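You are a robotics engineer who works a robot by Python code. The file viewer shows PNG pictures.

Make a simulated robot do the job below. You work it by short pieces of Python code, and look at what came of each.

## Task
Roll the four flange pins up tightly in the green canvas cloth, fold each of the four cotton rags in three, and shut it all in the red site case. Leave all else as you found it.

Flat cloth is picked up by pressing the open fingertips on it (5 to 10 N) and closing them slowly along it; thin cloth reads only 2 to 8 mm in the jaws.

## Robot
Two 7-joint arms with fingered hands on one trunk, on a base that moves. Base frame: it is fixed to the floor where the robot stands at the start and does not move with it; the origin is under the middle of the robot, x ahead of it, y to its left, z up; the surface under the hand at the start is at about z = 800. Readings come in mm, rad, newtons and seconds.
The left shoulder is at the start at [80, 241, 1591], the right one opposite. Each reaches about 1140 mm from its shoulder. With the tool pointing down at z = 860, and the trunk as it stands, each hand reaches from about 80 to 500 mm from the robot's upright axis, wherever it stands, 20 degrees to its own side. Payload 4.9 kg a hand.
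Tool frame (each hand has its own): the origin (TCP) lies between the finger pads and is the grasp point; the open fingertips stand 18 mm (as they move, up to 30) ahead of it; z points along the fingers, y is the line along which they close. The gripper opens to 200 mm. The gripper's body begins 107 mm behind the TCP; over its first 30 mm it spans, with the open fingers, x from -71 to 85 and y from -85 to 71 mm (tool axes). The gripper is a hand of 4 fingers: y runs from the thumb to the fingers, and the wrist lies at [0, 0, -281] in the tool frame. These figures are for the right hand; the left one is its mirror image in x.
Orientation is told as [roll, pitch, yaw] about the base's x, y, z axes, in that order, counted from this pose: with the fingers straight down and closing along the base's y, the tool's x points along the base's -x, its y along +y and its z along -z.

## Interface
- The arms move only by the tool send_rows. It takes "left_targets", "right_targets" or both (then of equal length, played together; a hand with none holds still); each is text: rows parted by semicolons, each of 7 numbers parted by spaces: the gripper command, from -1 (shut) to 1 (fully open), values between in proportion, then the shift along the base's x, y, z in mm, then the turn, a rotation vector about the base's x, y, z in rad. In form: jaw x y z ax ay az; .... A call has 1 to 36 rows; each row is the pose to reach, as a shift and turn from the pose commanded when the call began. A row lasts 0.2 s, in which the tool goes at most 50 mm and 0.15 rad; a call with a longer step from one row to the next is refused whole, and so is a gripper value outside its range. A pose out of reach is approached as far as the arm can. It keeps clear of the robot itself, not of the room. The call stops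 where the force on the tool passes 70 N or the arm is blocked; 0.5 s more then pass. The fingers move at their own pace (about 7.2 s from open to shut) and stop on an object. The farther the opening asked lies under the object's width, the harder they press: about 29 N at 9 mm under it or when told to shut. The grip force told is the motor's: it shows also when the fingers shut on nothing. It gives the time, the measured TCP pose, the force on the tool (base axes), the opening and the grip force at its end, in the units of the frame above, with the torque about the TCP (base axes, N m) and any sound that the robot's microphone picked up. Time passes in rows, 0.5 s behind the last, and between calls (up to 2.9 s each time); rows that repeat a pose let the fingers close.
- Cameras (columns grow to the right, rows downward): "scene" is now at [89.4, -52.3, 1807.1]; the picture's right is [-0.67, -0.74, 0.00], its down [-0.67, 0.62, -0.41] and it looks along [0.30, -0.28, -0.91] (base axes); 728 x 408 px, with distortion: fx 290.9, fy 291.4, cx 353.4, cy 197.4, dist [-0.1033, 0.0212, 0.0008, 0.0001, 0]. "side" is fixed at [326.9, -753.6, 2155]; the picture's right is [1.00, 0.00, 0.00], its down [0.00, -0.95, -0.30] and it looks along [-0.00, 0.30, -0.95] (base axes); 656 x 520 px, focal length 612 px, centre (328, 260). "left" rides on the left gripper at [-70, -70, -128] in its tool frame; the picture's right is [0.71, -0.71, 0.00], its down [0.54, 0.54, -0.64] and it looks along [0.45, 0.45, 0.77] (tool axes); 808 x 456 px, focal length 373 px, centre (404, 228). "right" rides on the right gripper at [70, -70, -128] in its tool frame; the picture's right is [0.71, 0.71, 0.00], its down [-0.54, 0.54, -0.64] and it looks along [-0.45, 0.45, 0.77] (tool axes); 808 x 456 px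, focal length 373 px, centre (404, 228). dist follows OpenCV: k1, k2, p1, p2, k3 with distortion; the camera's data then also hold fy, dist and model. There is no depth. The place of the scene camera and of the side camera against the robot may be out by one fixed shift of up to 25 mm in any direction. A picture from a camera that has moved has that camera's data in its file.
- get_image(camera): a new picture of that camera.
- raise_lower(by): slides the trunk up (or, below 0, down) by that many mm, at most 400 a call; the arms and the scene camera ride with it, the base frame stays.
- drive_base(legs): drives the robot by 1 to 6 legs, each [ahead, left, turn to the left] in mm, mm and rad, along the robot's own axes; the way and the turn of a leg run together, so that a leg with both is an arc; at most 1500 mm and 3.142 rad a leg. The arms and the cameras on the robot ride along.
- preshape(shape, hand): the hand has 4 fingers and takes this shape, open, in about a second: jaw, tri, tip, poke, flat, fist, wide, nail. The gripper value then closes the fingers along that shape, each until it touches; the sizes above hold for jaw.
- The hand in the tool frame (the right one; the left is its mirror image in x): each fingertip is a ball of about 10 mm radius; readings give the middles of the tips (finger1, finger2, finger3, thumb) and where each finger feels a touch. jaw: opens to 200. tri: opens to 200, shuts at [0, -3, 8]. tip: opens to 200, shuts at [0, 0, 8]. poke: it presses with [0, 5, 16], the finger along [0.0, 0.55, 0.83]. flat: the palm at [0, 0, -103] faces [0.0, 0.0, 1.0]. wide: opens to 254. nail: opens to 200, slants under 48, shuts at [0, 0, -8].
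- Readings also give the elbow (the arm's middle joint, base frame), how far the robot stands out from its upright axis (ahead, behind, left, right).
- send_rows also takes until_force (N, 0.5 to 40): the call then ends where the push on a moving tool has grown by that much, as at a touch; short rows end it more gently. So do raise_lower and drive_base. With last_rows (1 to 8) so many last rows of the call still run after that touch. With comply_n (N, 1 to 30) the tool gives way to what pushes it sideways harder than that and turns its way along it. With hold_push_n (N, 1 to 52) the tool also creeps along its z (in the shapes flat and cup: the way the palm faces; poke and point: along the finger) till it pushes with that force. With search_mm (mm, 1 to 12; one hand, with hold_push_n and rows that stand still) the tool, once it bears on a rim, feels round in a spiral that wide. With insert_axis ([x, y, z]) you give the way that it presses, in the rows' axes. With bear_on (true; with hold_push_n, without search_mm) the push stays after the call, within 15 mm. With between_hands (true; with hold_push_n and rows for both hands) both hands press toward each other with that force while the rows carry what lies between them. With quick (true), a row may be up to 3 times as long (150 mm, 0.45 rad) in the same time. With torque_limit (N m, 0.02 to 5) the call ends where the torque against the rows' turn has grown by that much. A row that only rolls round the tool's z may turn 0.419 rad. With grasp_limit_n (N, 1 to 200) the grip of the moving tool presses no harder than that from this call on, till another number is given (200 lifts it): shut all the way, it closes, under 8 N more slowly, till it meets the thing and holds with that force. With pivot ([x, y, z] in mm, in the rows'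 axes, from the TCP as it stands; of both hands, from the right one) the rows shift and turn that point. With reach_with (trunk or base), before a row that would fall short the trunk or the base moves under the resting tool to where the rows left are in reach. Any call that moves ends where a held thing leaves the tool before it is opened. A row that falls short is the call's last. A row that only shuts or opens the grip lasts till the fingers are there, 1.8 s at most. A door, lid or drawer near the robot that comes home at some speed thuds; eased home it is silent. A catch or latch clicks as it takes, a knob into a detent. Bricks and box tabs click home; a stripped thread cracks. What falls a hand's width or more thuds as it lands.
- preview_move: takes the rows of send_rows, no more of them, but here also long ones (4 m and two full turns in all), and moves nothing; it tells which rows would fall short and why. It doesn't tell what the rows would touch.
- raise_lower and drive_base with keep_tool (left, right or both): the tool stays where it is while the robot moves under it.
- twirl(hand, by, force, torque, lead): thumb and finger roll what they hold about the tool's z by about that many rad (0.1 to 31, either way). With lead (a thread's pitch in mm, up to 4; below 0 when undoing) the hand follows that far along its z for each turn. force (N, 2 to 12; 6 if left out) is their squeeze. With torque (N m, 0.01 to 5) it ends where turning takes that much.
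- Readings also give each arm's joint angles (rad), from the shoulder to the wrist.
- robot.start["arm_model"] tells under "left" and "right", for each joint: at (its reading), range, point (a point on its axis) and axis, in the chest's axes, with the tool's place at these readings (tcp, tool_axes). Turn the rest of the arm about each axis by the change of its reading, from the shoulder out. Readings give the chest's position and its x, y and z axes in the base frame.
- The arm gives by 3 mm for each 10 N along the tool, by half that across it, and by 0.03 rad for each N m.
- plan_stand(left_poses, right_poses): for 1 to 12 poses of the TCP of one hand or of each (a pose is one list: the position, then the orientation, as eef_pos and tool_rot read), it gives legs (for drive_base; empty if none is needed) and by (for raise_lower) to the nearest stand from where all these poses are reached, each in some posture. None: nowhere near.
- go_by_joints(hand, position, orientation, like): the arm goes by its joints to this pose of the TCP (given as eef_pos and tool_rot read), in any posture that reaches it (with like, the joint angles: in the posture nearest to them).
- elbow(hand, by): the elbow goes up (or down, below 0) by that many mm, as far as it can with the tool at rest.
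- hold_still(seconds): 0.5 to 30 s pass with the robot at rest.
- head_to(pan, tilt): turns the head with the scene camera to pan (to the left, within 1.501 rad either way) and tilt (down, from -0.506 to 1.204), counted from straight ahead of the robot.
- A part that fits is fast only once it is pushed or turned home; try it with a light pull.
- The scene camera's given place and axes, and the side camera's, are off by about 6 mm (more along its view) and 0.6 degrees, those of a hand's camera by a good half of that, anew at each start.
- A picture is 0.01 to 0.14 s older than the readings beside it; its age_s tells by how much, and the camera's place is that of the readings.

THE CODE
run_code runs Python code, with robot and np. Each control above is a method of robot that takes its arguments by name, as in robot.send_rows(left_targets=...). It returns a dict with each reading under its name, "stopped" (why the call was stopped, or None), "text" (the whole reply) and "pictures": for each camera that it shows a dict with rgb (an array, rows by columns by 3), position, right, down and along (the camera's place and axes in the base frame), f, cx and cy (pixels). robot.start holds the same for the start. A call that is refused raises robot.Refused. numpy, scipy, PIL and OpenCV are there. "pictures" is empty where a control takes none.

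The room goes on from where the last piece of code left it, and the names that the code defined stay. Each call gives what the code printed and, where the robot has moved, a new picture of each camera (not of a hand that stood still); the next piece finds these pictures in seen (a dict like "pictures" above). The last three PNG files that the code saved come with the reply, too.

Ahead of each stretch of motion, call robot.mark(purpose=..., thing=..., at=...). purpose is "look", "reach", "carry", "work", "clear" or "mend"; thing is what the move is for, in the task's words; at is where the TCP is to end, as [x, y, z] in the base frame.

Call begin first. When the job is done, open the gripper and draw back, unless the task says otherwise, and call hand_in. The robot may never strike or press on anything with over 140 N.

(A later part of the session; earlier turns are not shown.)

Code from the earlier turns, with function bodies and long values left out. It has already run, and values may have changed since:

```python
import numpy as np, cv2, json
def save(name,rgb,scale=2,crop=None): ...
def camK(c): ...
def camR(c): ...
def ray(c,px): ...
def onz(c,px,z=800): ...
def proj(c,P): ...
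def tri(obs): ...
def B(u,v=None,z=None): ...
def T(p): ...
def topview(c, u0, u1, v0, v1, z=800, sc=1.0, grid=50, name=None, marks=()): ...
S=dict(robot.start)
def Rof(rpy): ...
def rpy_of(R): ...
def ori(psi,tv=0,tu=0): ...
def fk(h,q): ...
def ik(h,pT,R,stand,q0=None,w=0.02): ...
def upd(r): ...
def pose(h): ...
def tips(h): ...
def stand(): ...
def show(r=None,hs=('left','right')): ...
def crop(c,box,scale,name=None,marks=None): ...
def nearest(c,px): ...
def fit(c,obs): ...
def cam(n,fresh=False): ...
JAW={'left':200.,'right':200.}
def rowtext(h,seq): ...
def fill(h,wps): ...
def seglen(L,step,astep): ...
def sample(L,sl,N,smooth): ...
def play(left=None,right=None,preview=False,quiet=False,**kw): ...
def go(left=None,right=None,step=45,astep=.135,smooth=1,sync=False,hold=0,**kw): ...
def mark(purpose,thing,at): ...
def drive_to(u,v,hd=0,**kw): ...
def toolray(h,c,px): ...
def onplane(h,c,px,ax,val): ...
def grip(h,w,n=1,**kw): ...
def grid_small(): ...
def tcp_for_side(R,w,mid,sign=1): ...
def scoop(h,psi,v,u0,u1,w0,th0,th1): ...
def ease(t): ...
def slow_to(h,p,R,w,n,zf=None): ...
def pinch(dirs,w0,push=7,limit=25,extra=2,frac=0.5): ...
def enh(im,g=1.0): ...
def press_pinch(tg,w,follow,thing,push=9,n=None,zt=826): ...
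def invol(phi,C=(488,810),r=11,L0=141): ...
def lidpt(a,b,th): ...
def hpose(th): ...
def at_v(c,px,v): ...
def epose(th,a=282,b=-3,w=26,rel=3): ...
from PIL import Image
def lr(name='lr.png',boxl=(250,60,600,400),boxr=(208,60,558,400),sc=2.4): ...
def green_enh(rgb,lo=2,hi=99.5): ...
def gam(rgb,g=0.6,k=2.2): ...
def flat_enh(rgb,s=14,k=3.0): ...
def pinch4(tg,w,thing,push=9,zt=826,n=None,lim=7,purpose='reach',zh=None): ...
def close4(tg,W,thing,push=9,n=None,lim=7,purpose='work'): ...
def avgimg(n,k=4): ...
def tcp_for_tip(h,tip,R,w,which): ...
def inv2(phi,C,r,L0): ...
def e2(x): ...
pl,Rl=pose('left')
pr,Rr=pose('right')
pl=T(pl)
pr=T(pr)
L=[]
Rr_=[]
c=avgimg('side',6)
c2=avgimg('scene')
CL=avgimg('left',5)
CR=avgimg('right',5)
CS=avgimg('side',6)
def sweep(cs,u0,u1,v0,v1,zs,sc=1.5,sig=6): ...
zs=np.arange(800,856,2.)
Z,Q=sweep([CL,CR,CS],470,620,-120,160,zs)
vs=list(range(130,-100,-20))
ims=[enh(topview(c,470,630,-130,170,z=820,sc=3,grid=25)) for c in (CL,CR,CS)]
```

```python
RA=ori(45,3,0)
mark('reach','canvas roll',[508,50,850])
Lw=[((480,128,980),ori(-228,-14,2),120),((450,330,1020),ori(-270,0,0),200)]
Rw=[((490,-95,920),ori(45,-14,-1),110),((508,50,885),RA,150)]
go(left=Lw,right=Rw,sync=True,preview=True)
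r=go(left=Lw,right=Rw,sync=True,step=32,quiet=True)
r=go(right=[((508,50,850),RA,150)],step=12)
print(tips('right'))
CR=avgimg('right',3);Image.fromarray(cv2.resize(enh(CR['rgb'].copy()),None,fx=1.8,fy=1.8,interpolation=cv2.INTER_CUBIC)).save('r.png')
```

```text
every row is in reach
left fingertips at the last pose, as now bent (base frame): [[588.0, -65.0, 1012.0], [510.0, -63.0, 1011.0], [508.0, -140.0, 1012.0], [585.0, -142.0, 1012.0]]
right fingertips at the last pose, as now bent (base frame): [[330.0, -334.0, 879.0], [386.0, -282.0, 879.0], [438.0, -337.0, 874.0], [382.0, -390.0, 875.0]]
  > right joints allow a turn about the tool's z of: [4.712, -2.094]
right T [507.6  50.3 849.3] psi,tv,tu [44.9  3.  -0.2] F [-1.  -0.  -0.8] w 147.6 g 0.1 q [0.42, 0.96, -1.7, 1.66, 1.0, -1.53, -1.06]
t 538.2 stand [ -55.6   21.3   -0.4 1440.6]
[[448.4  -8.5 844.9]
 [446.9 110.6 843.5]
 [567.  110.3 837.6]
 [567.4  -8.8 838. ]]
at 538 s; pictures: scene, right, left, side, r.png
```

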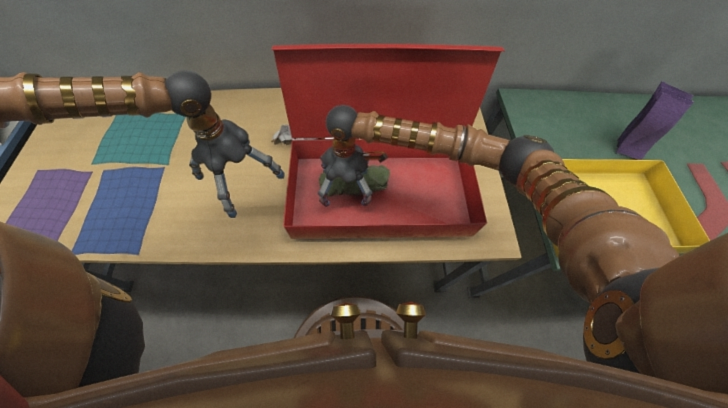

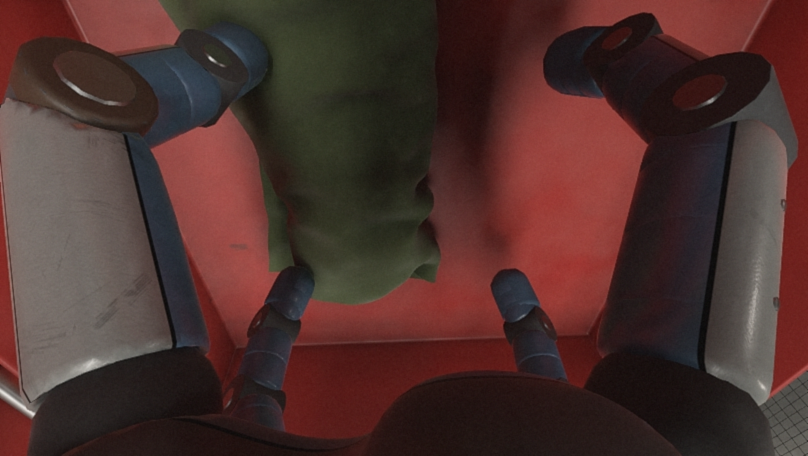

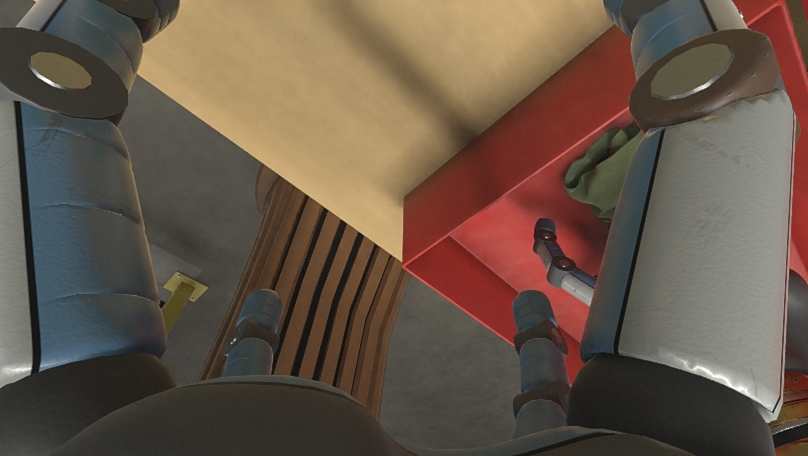

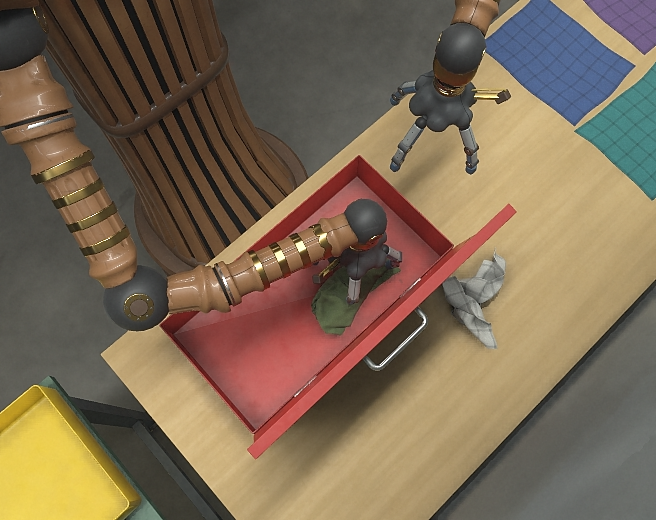

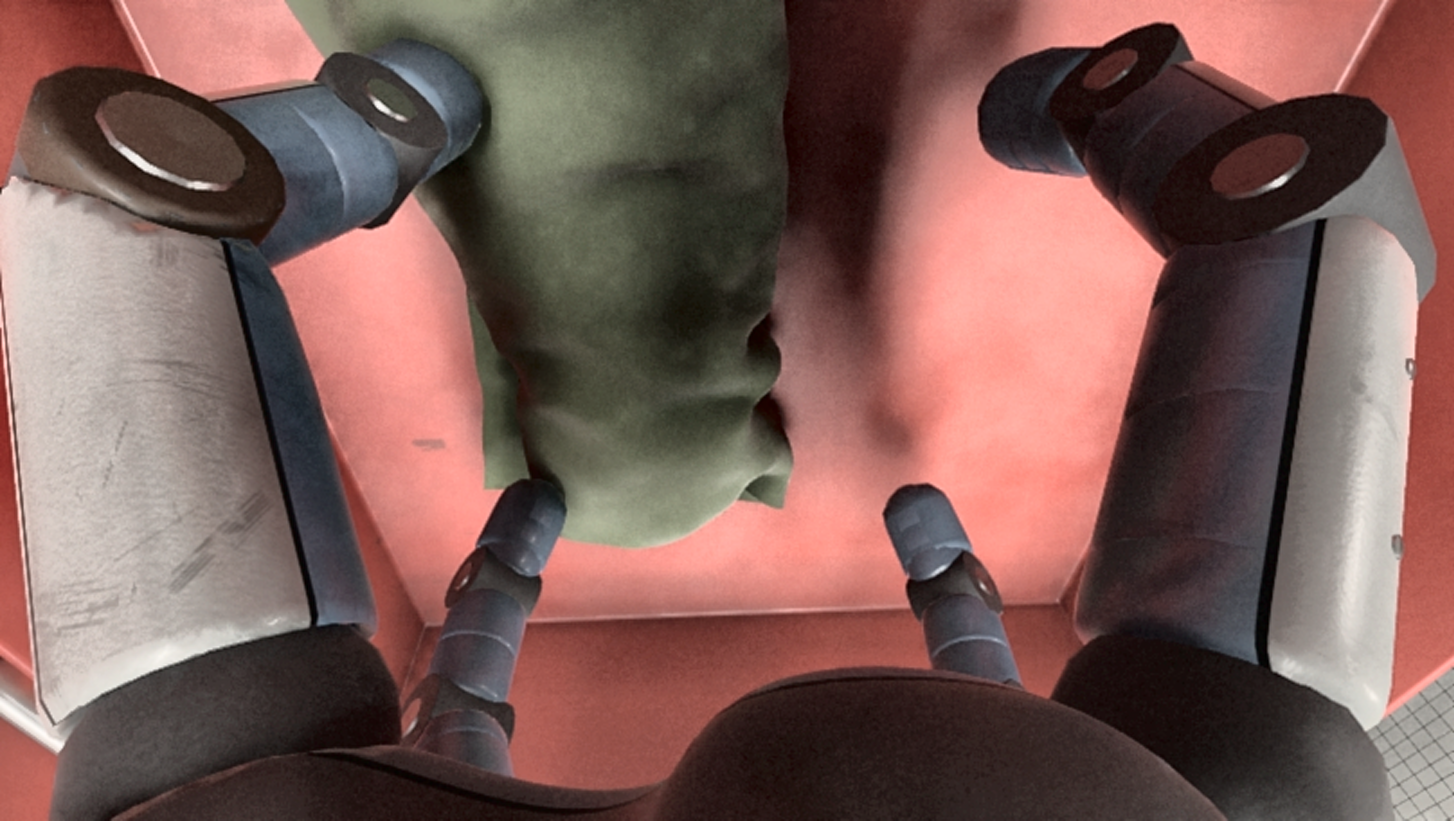

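```python
mark('work','canvas roll',[548,50,826])
upd(robot.preshape(shape='tip',hand='left'));JAW['left']=200
r=play(right=[(np.array([509,50,z]),RA,150) for z in (844,838,834,832,831,830)],hold_push_n=8)
print(tips('right'))
p=T(pose('right')[0])
r=play(right=[(p+np.array([40*ease((i+1)/10),0,0]),RA,150) for i in range(10)],hold_push_n=8)
print(tips('right'))
a=avgimg('left',3)['rgb'];b=avgimg('right',3)['rgb']
Image.fromarray(cv2.resize(enh(b.copy()),None,fx=1.8,fy=1.8,interpolation=cv2.INTER_CUBIC)).save('r.png')
Image.fromarray(cv2.resize(enh(a[60:300,480:808].copy()),None,fx=4,fy=4,interpolation=cv2.INTER_CUBIC)).save('l.png')
c=avgimg('side',6);topview(c,400,680,-200,240,z=820,sc=3,name='side_top.png');None
```

```text
> right_touch: [-, -, -, [-4.9, -90.4, 18.2]]
  > right joints allow a turn about the tool's z of: [4.712, -2.094]
right T [509.4  49.5 836.4] psi,tv,tu [45.2  1.6 -1.3] F [-1.7  1.2 11.7] w 150.6 g 0.0 q [0.41, 0.96, -1.72, 1.64, 0.96, -1.52, -1.06]
t 540.6 stand [ -55.6   21.3   -0.4 1440.6]
[[450.6  -9.8 831.6]
 [448.5 109.3 828. ]
 [568.7 109.6 825.1]
 [569.5 -10.6 828.4]]
  > right joints allow a turn about the tool's z of: [4.712, -1.92]
right T [548.3  50.  827.9] psi,tv,tu [44.7  4.1  0.9] F [-2.3 -0.3  4.6] w 150.4 g 0.0 q [0.38, 0.96, -1.66, 1.5, 1.03, -1.47, -1.18]
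t 543.2 stand [ -55.6   21.3   -0.4 1440.7]
[[488.8  -8.6 823.5]
 [487.7 110.5 824.3]
 [607.7 110.  816.2]
 [606.1  -8.6 815.2]]
at 543 s; pictures: scene, right, side, r.png, l.png, side_top.png
```

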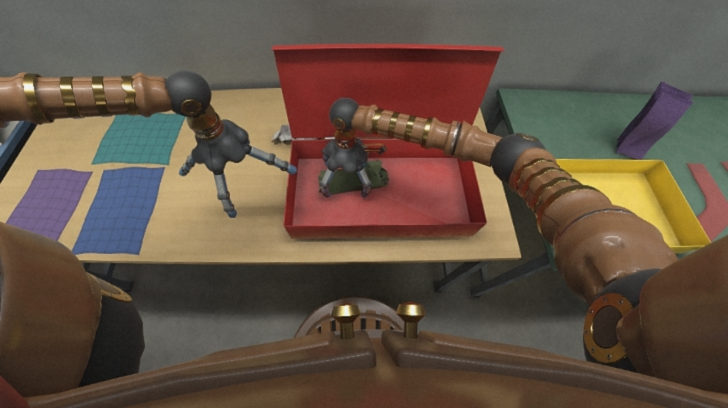

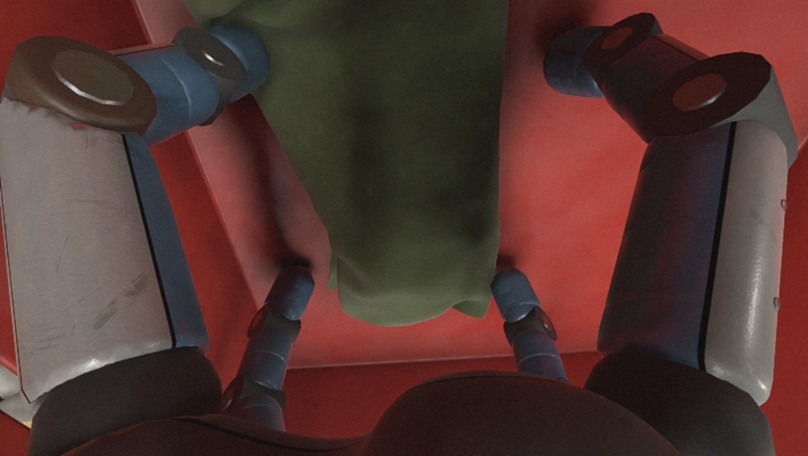

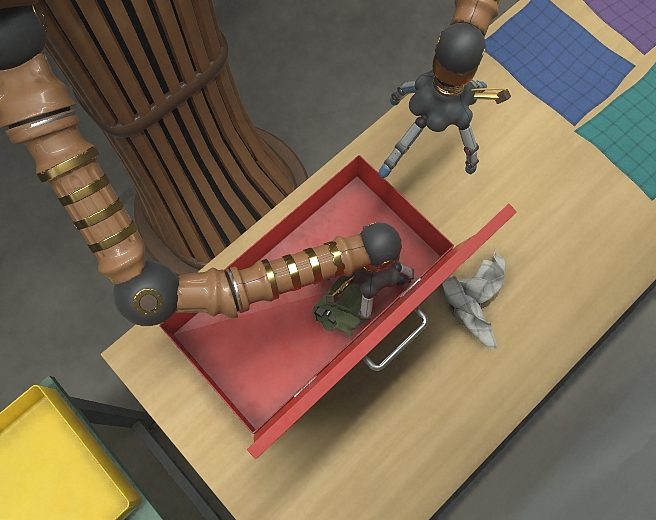

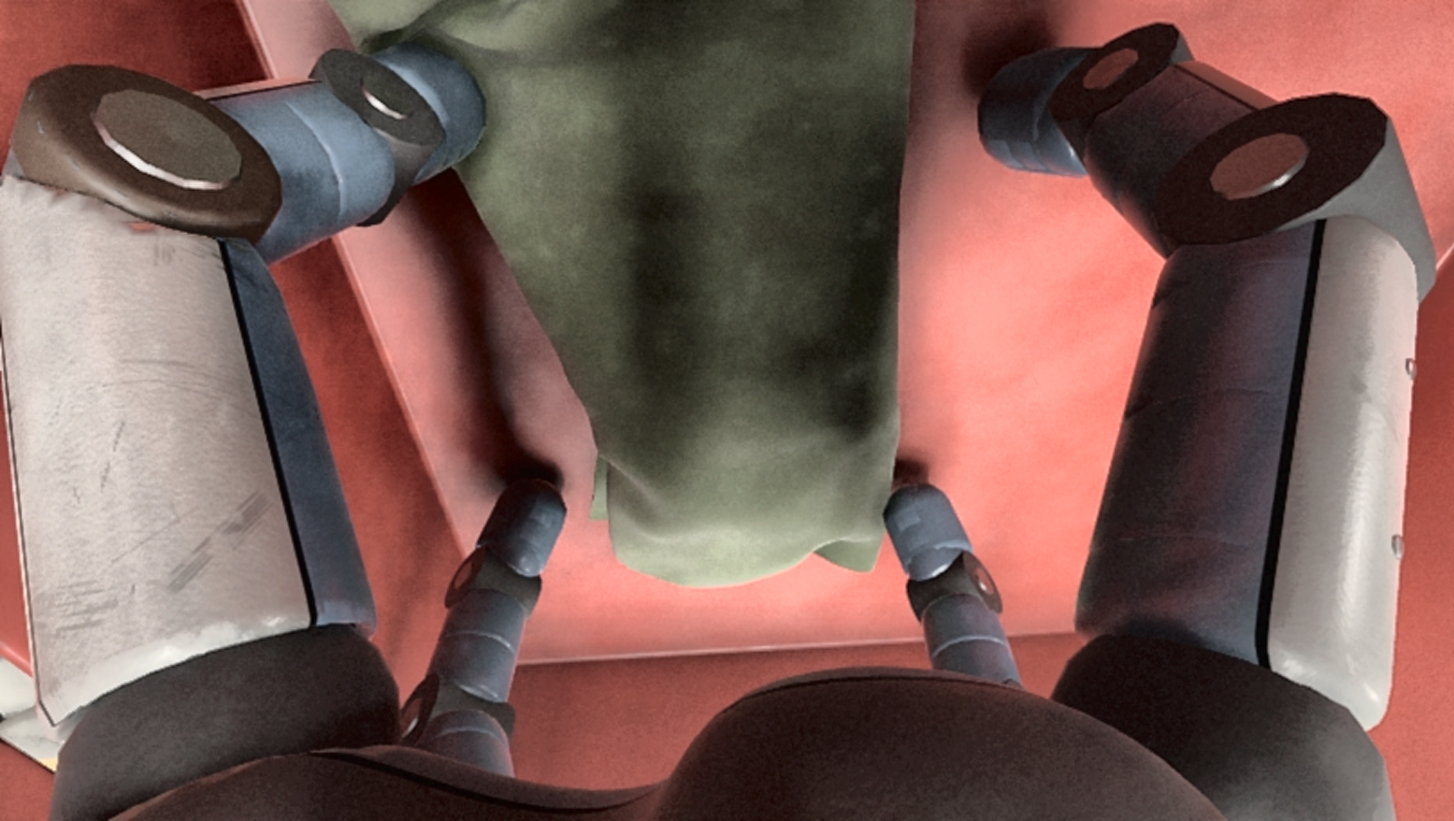

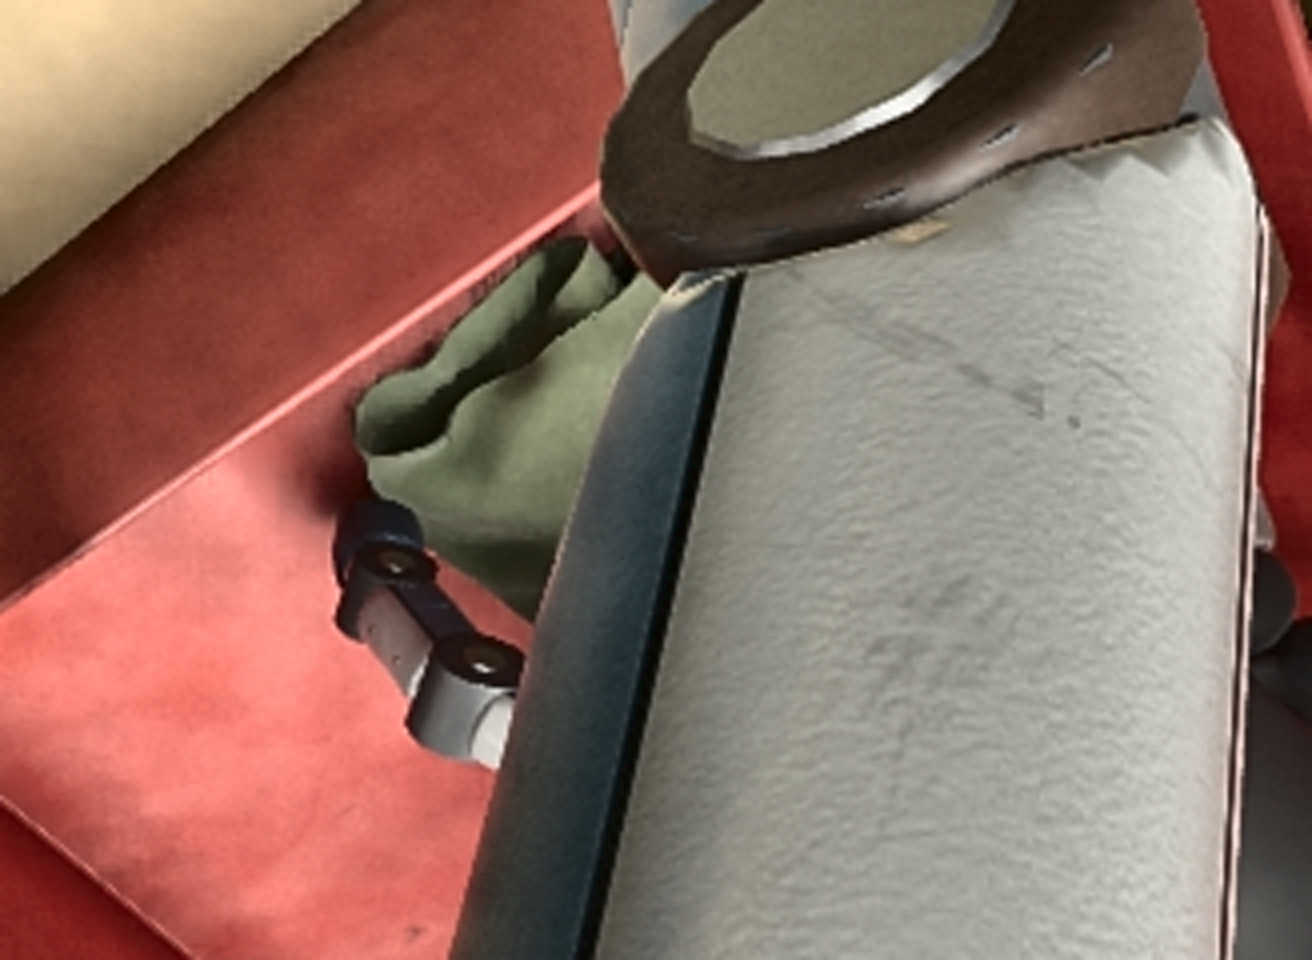

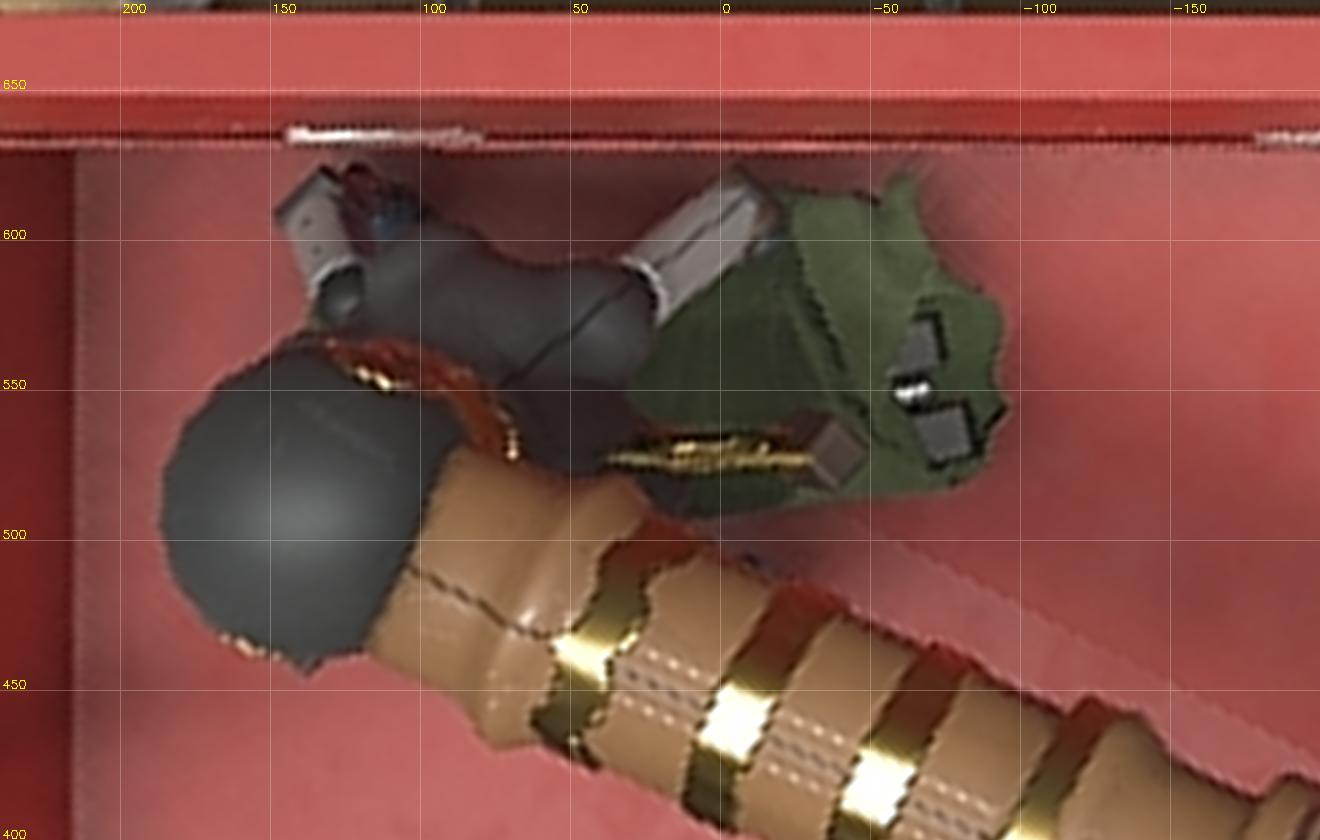

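```python
CS=avgimg('side',8);CH=avgimg('scene',8);CR=avgimg('right',4)
a=enh(topview(CS,480,650,-130,60,z=820,sc=5,grid=25));b=enh(topview(CH,480,650,-130,60,z=820,sc=5,grid=25))
Image.fromarray(np.hstack([a,b])).save('tv.png')
Image.fromarray(enh(topview(CR,470,650,-60,180,z=820,sc=4,grid=25))).save('tv2.png')
```

```text
at 543 s; pictures: tv.png, tv2.png
```

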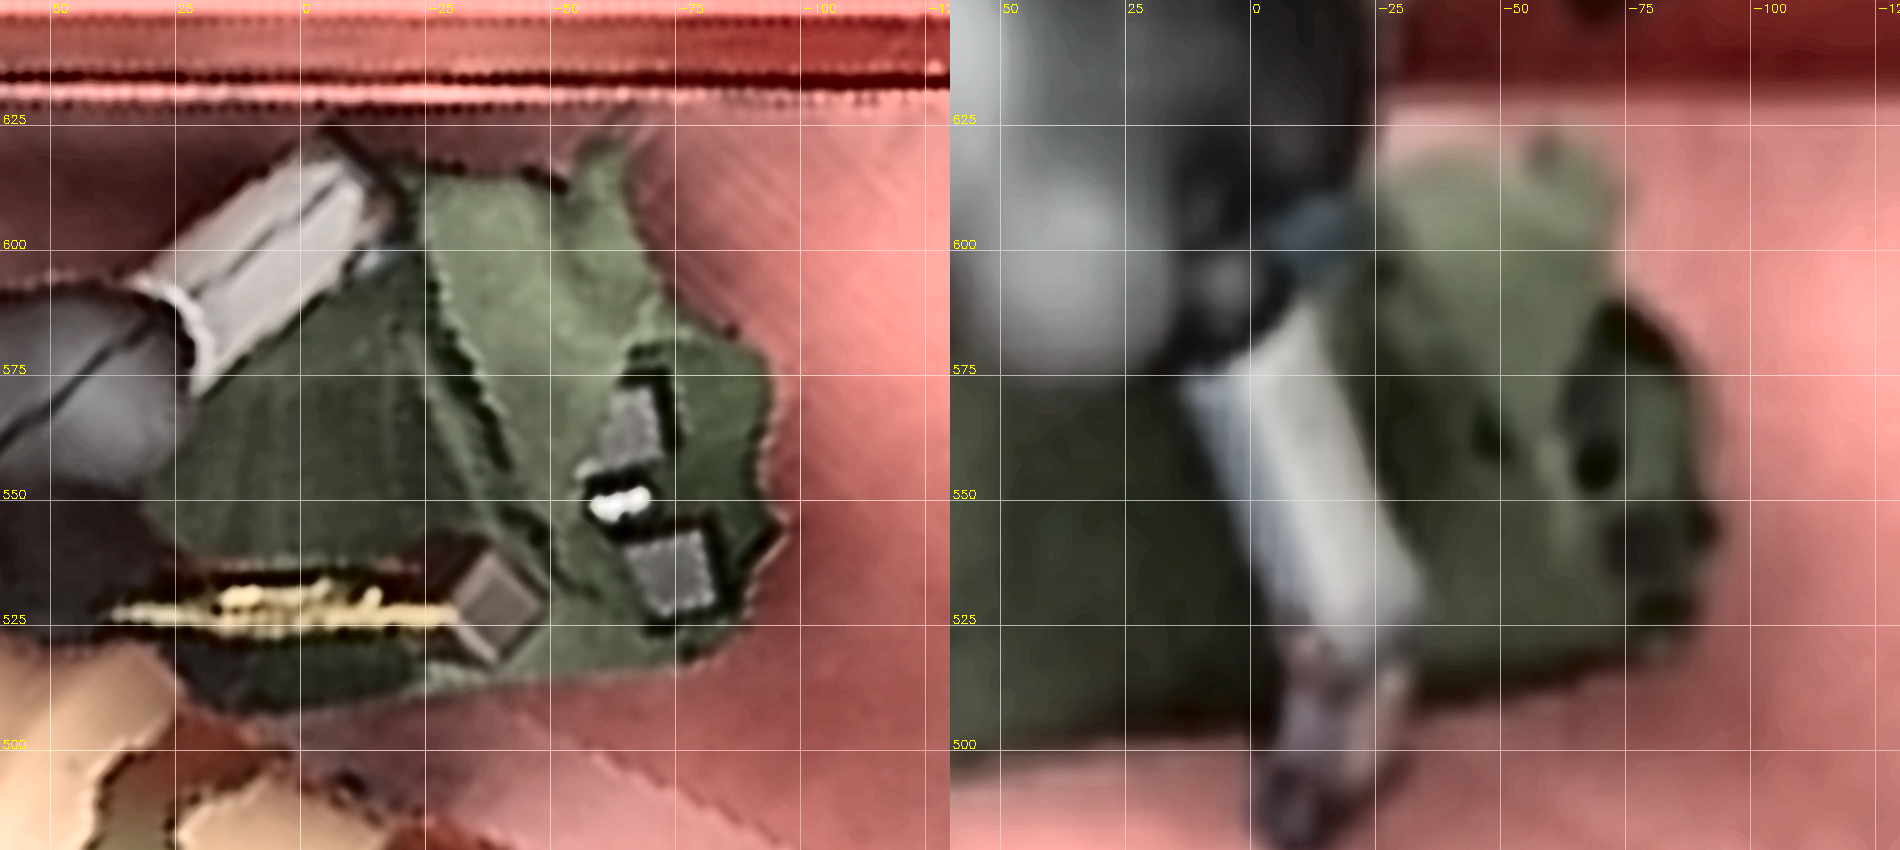

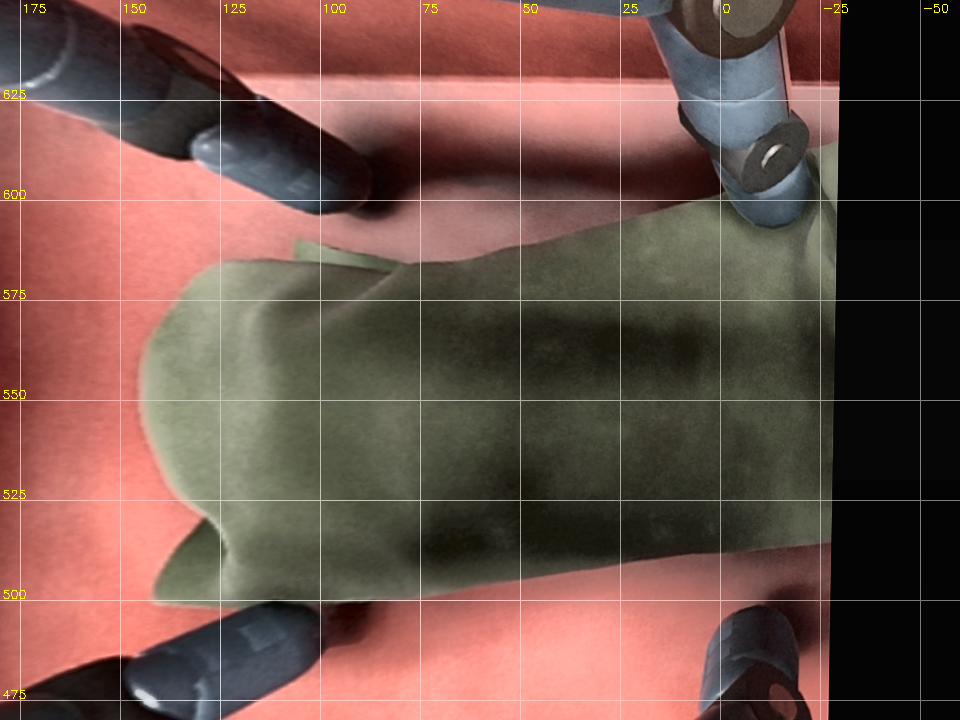

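```python
mark('mend','canvas roll',[545,28,828])
p=T(pose('right')[0])
r=play(right=[(p+np.array([-3,-24,0])*ease((i+1)/6),RA,150) for i in range(6)],hold_push_n=7,quiet=True)
RB=ori(45,3,8)
mark('mend','canvas roll',[494,22,875])
r=go(right=[((543,26,862),RA,150),((520,24,880),RB,150),((494,22,875),RB,150)],step=20)
print(tips('right'))
CS=avgimg('side',8);CH=avgimg('scene',8);CR=avgimg('right',4)
a=enh(topview(CS,470,650,-130,170,z=820,sc=3,grid=25));b=enh(topview(CH,470,650,-130,170,z=820,sc=3,grid=25));c=enh(topview(CR,470,650,-130,170,z=820,sc=3,grid=25))
Image.fromarray(np.vstack([a,b,c])).save('tv.png')
```

```text
> right joints allow a turn about the tool's z of: [4.712, -2.094]
right T [494.2  18.9 871.9] psi,tv,tu [44.3  3.4  8.3] F [ 0.8  1.4 -1.6] w 151.2 g 0.0 q [0.63, 0.92, -1.72, 1.81, 1.01, -1.48, -1.14]
t 546.8 stand [ -55.6   21.3   -0.4 1440.6]
[[434.3 -38.1 859.5]
 [434.1  80.  875.5]
 [554.1  78.5 869.4]
 [552.9 -40.1 852.4]]
at 547 s; pictures: scene, right, side, tv.png
```

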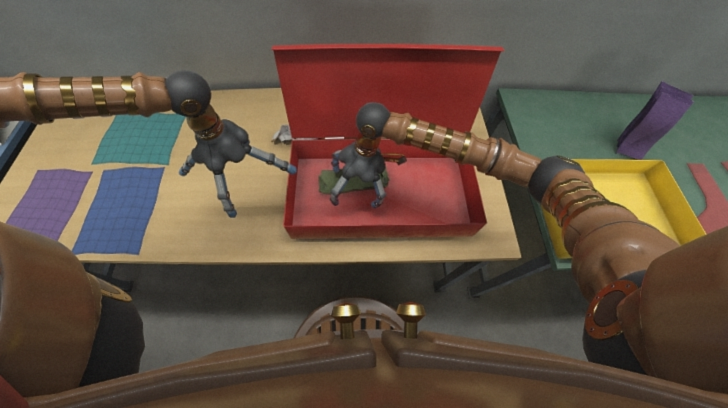

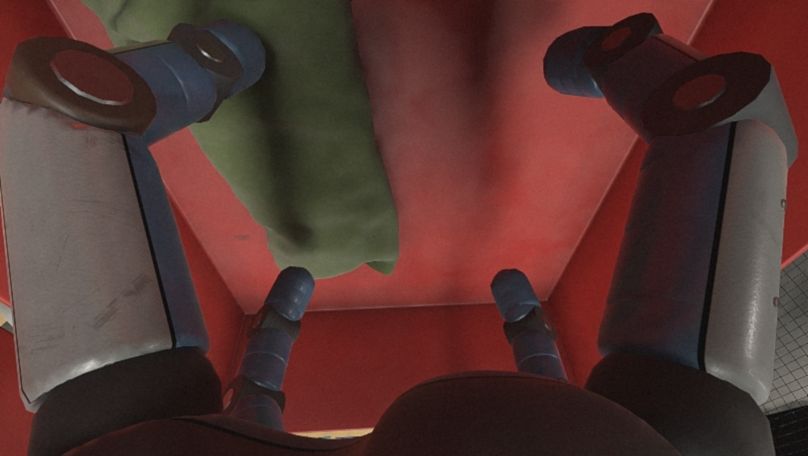

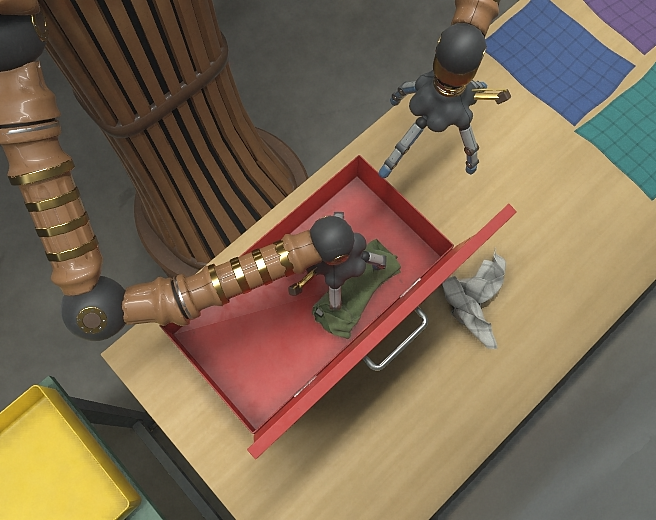

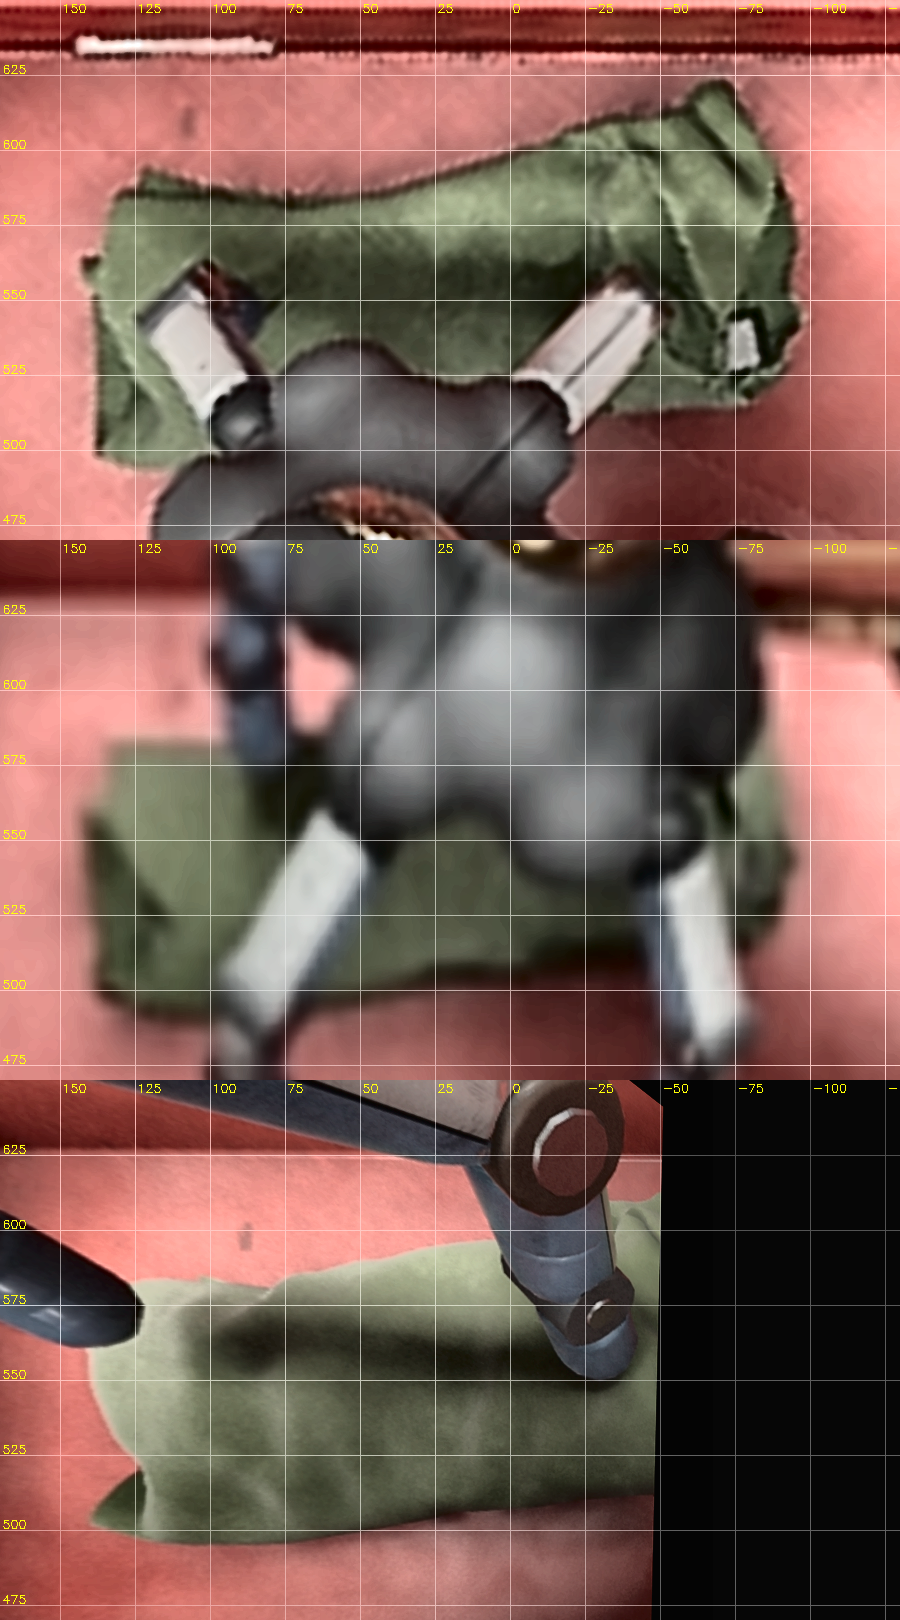

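```python
RC=ori(45,10,0)
off=T(RC@np.array([0,-85,8.]));off2=T(RC@np.array([85,0,8.]));print(off,off2,T(RC@np.array([-85,0,8.])),T(RC@np.array([0,85,8.])))
ou=max(off[0],off2[0]);oz=min(off[2],off2[2])
mark('reach','canvas roll',[481-ou,19,817-oz])
r=go(right=[((440,19,880),RC,150),((481-ou,19,862),RC,150),((481-ou,19,817.5-oz),RC,150)],step=20,hold=1)
print(tips('right'))
```

```text
[ 57.8 -60.1 -18.3] [-60.6 -60.1   2.6] [ 57.8  60.1 -18.3] [-60.6  60.1   2.6]
  > right joints allow a turn about the tool's z of: [4.538, -2.094]
right T [423.2  19.  836.4] psi,tv,tu [44.8 10.2  0.2] F [ 0.3 -0.1 -0.6] w 151.4 g 0.0 q [0.57, 0.88, -1.79, 1.8, 1.02, -1.59, -1.04]
t 548.8 stand [ -55.5   21.2   -0.4 1440.6]
[[363.7 -39.9 839.1]
 [362.3  79.3 838.7]
 [481.4  78.7 818.1]
 [480.8 -41.6 818.4]]
at 549 s; pictures: scene, right, side
```

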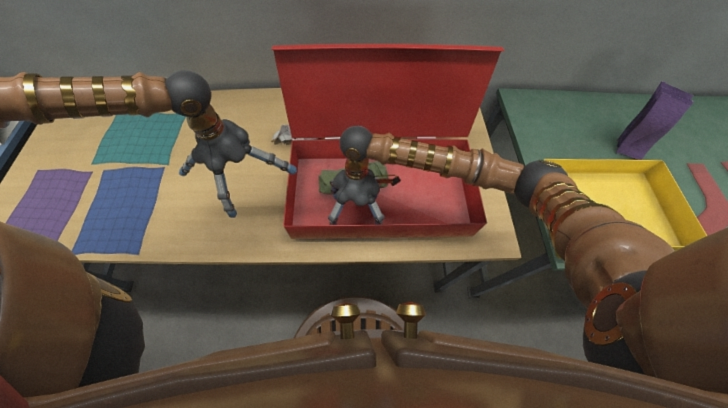

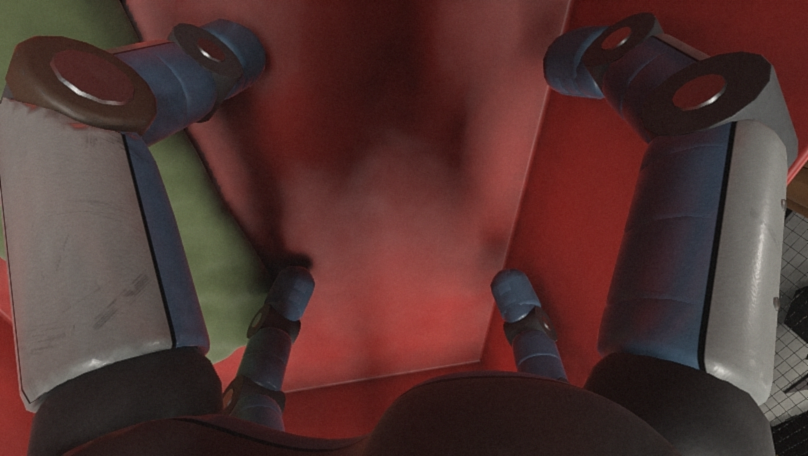

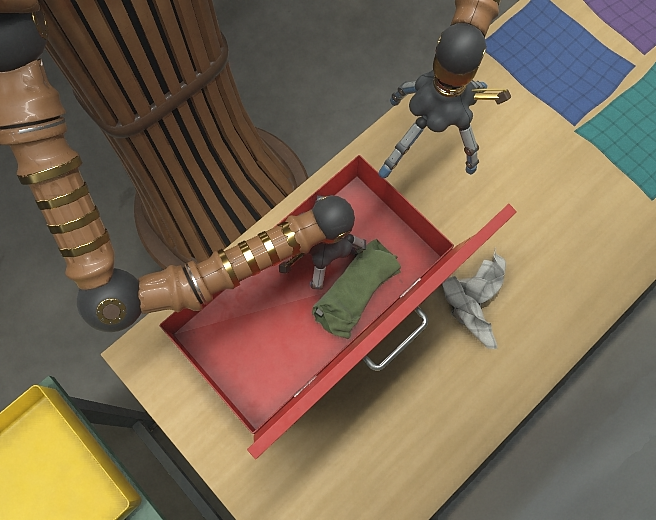

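```python
CS=avgimg('side',10);CLf=avgimg('left',4)
a=enh(topview(CS,470,650,-130,170,z=820,sc=4.5,grid=0))
Image.fromarray(a).save('tv.png')
Image.fromarray(cv2.resize(enh(CLf['rgb'][100:240,540:680].copy()),None,fx=7,fy=7,interpolation=cv2.INTER_CUBIC)).save('l.png')
```

```text
at 549 s; pictures: tv.png, l.png
```

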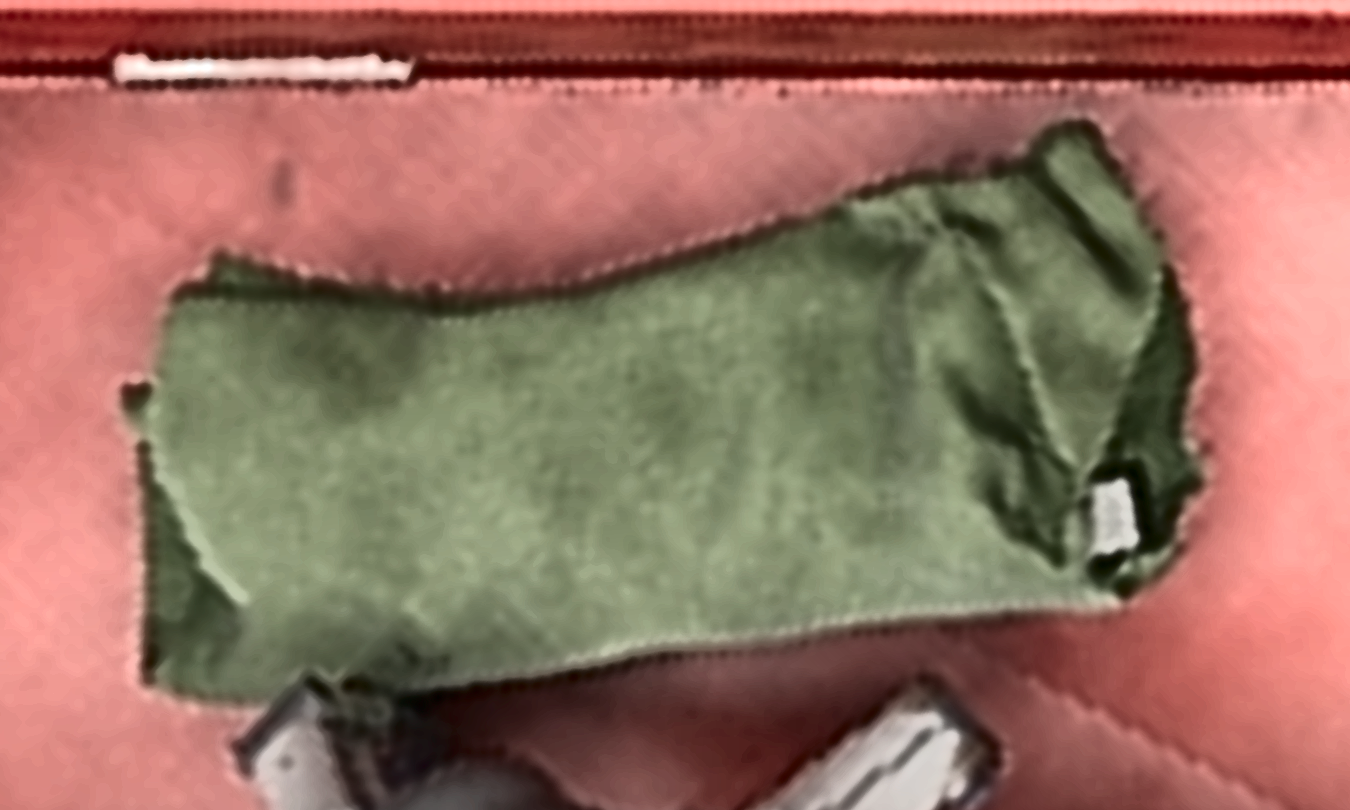

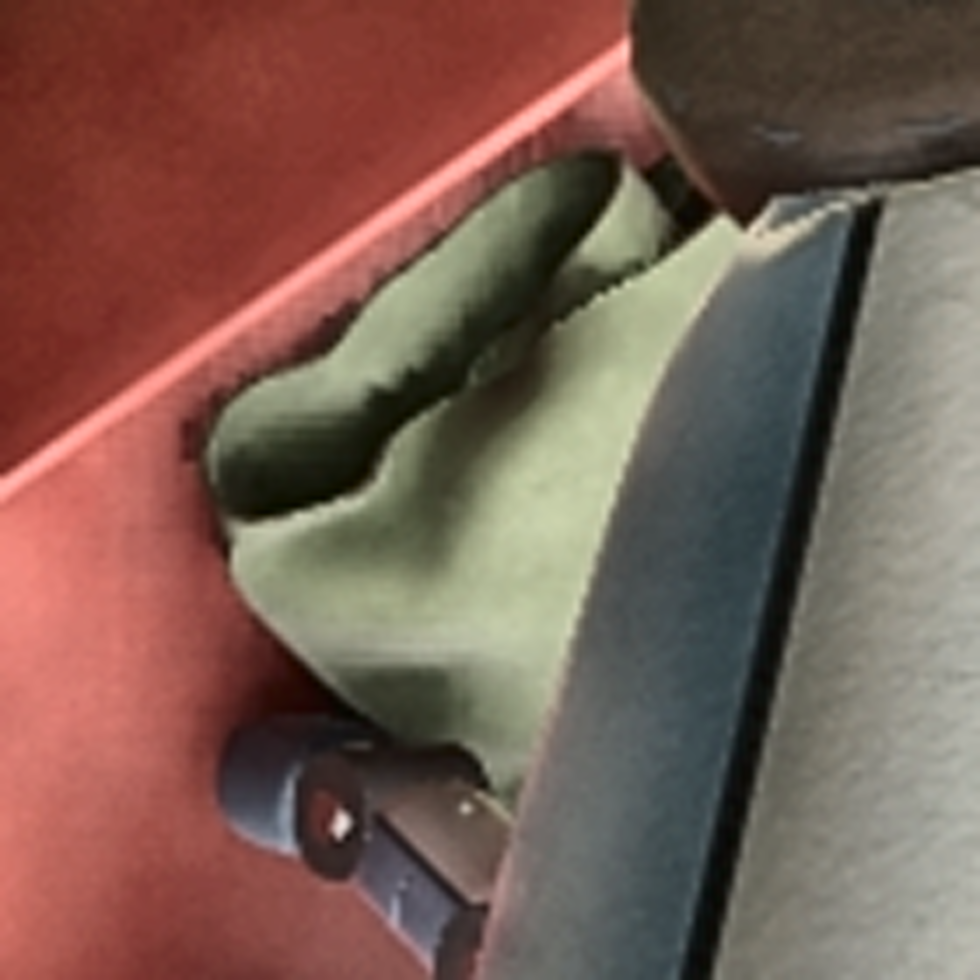

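```python
mark('work','canvas roll',[512,19,835])
p=np.array([423.2,19,835.2])
r=play(right=[(p+np.array([62*(i+1)/8,0,0]),RC,150) for i in range(8)],quiet=True)
print(T(S['right_force']),tips('right'))
p=p+np.array([62,0,0])
r=play(right=[(p+np.array([4*(i+1),0,0]),RC,150) for i in range(10)],until_force=11)
print(tips('right'))
CS=avgimg('side',8);CR=avgimg('right',4);CH=avgimg('scene',8)
a=enh(topview(CS,490,670,-130,170,z=820,sc=3,grid=25));b=enh(topview(CH,490,670,-130,170,z=820,sc=3,grid=25));c=enh(topview(CR,490,670,-130,170,z=820,sc=3,grid=25))
Image.fromarray(np.vstack([a,b,c])).save('tv.png')
```

```text
[-7.2  1.   0.2] [[423.3 -39.1 839. ]
 [420.7  80.  837.6]
 [539.1  79.1 816.9]
 [538.9 -38.5 816.3]]
STOPPED: stopped in row 10 (right hand): the force on the tool changed by as much as was asked; the commanded pose now lies on the row's line, as far along as the tool got
  > right joints allow a turn about the tool's z of: [4.712, -1.92]
  > stopped in row 10 (right hand): the force on the tool changed by as much as was asked; the commanded pose now lies on the row's line, as far along as the tool got
right T [516.9  18.3 836.6] psi,tv,tu [45.1  9.2  0.6] F [-3.8  0.4  2.1] w 151.6 g 0.1 q [0.46, 0.94, -1.67, 1.57, 1.08, -1.54, -1.21]
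t 553.5 stand [ -53.2   20.5   -0.6 1441.8]
[[457.7 -40.8 837.8]
 [455.8  78.4 838.3]
 [579.1  79.8 818.3]
 [576.2 -43.5 817.9]]
at 554 s; pictures: scene, right, side, tv.png
```

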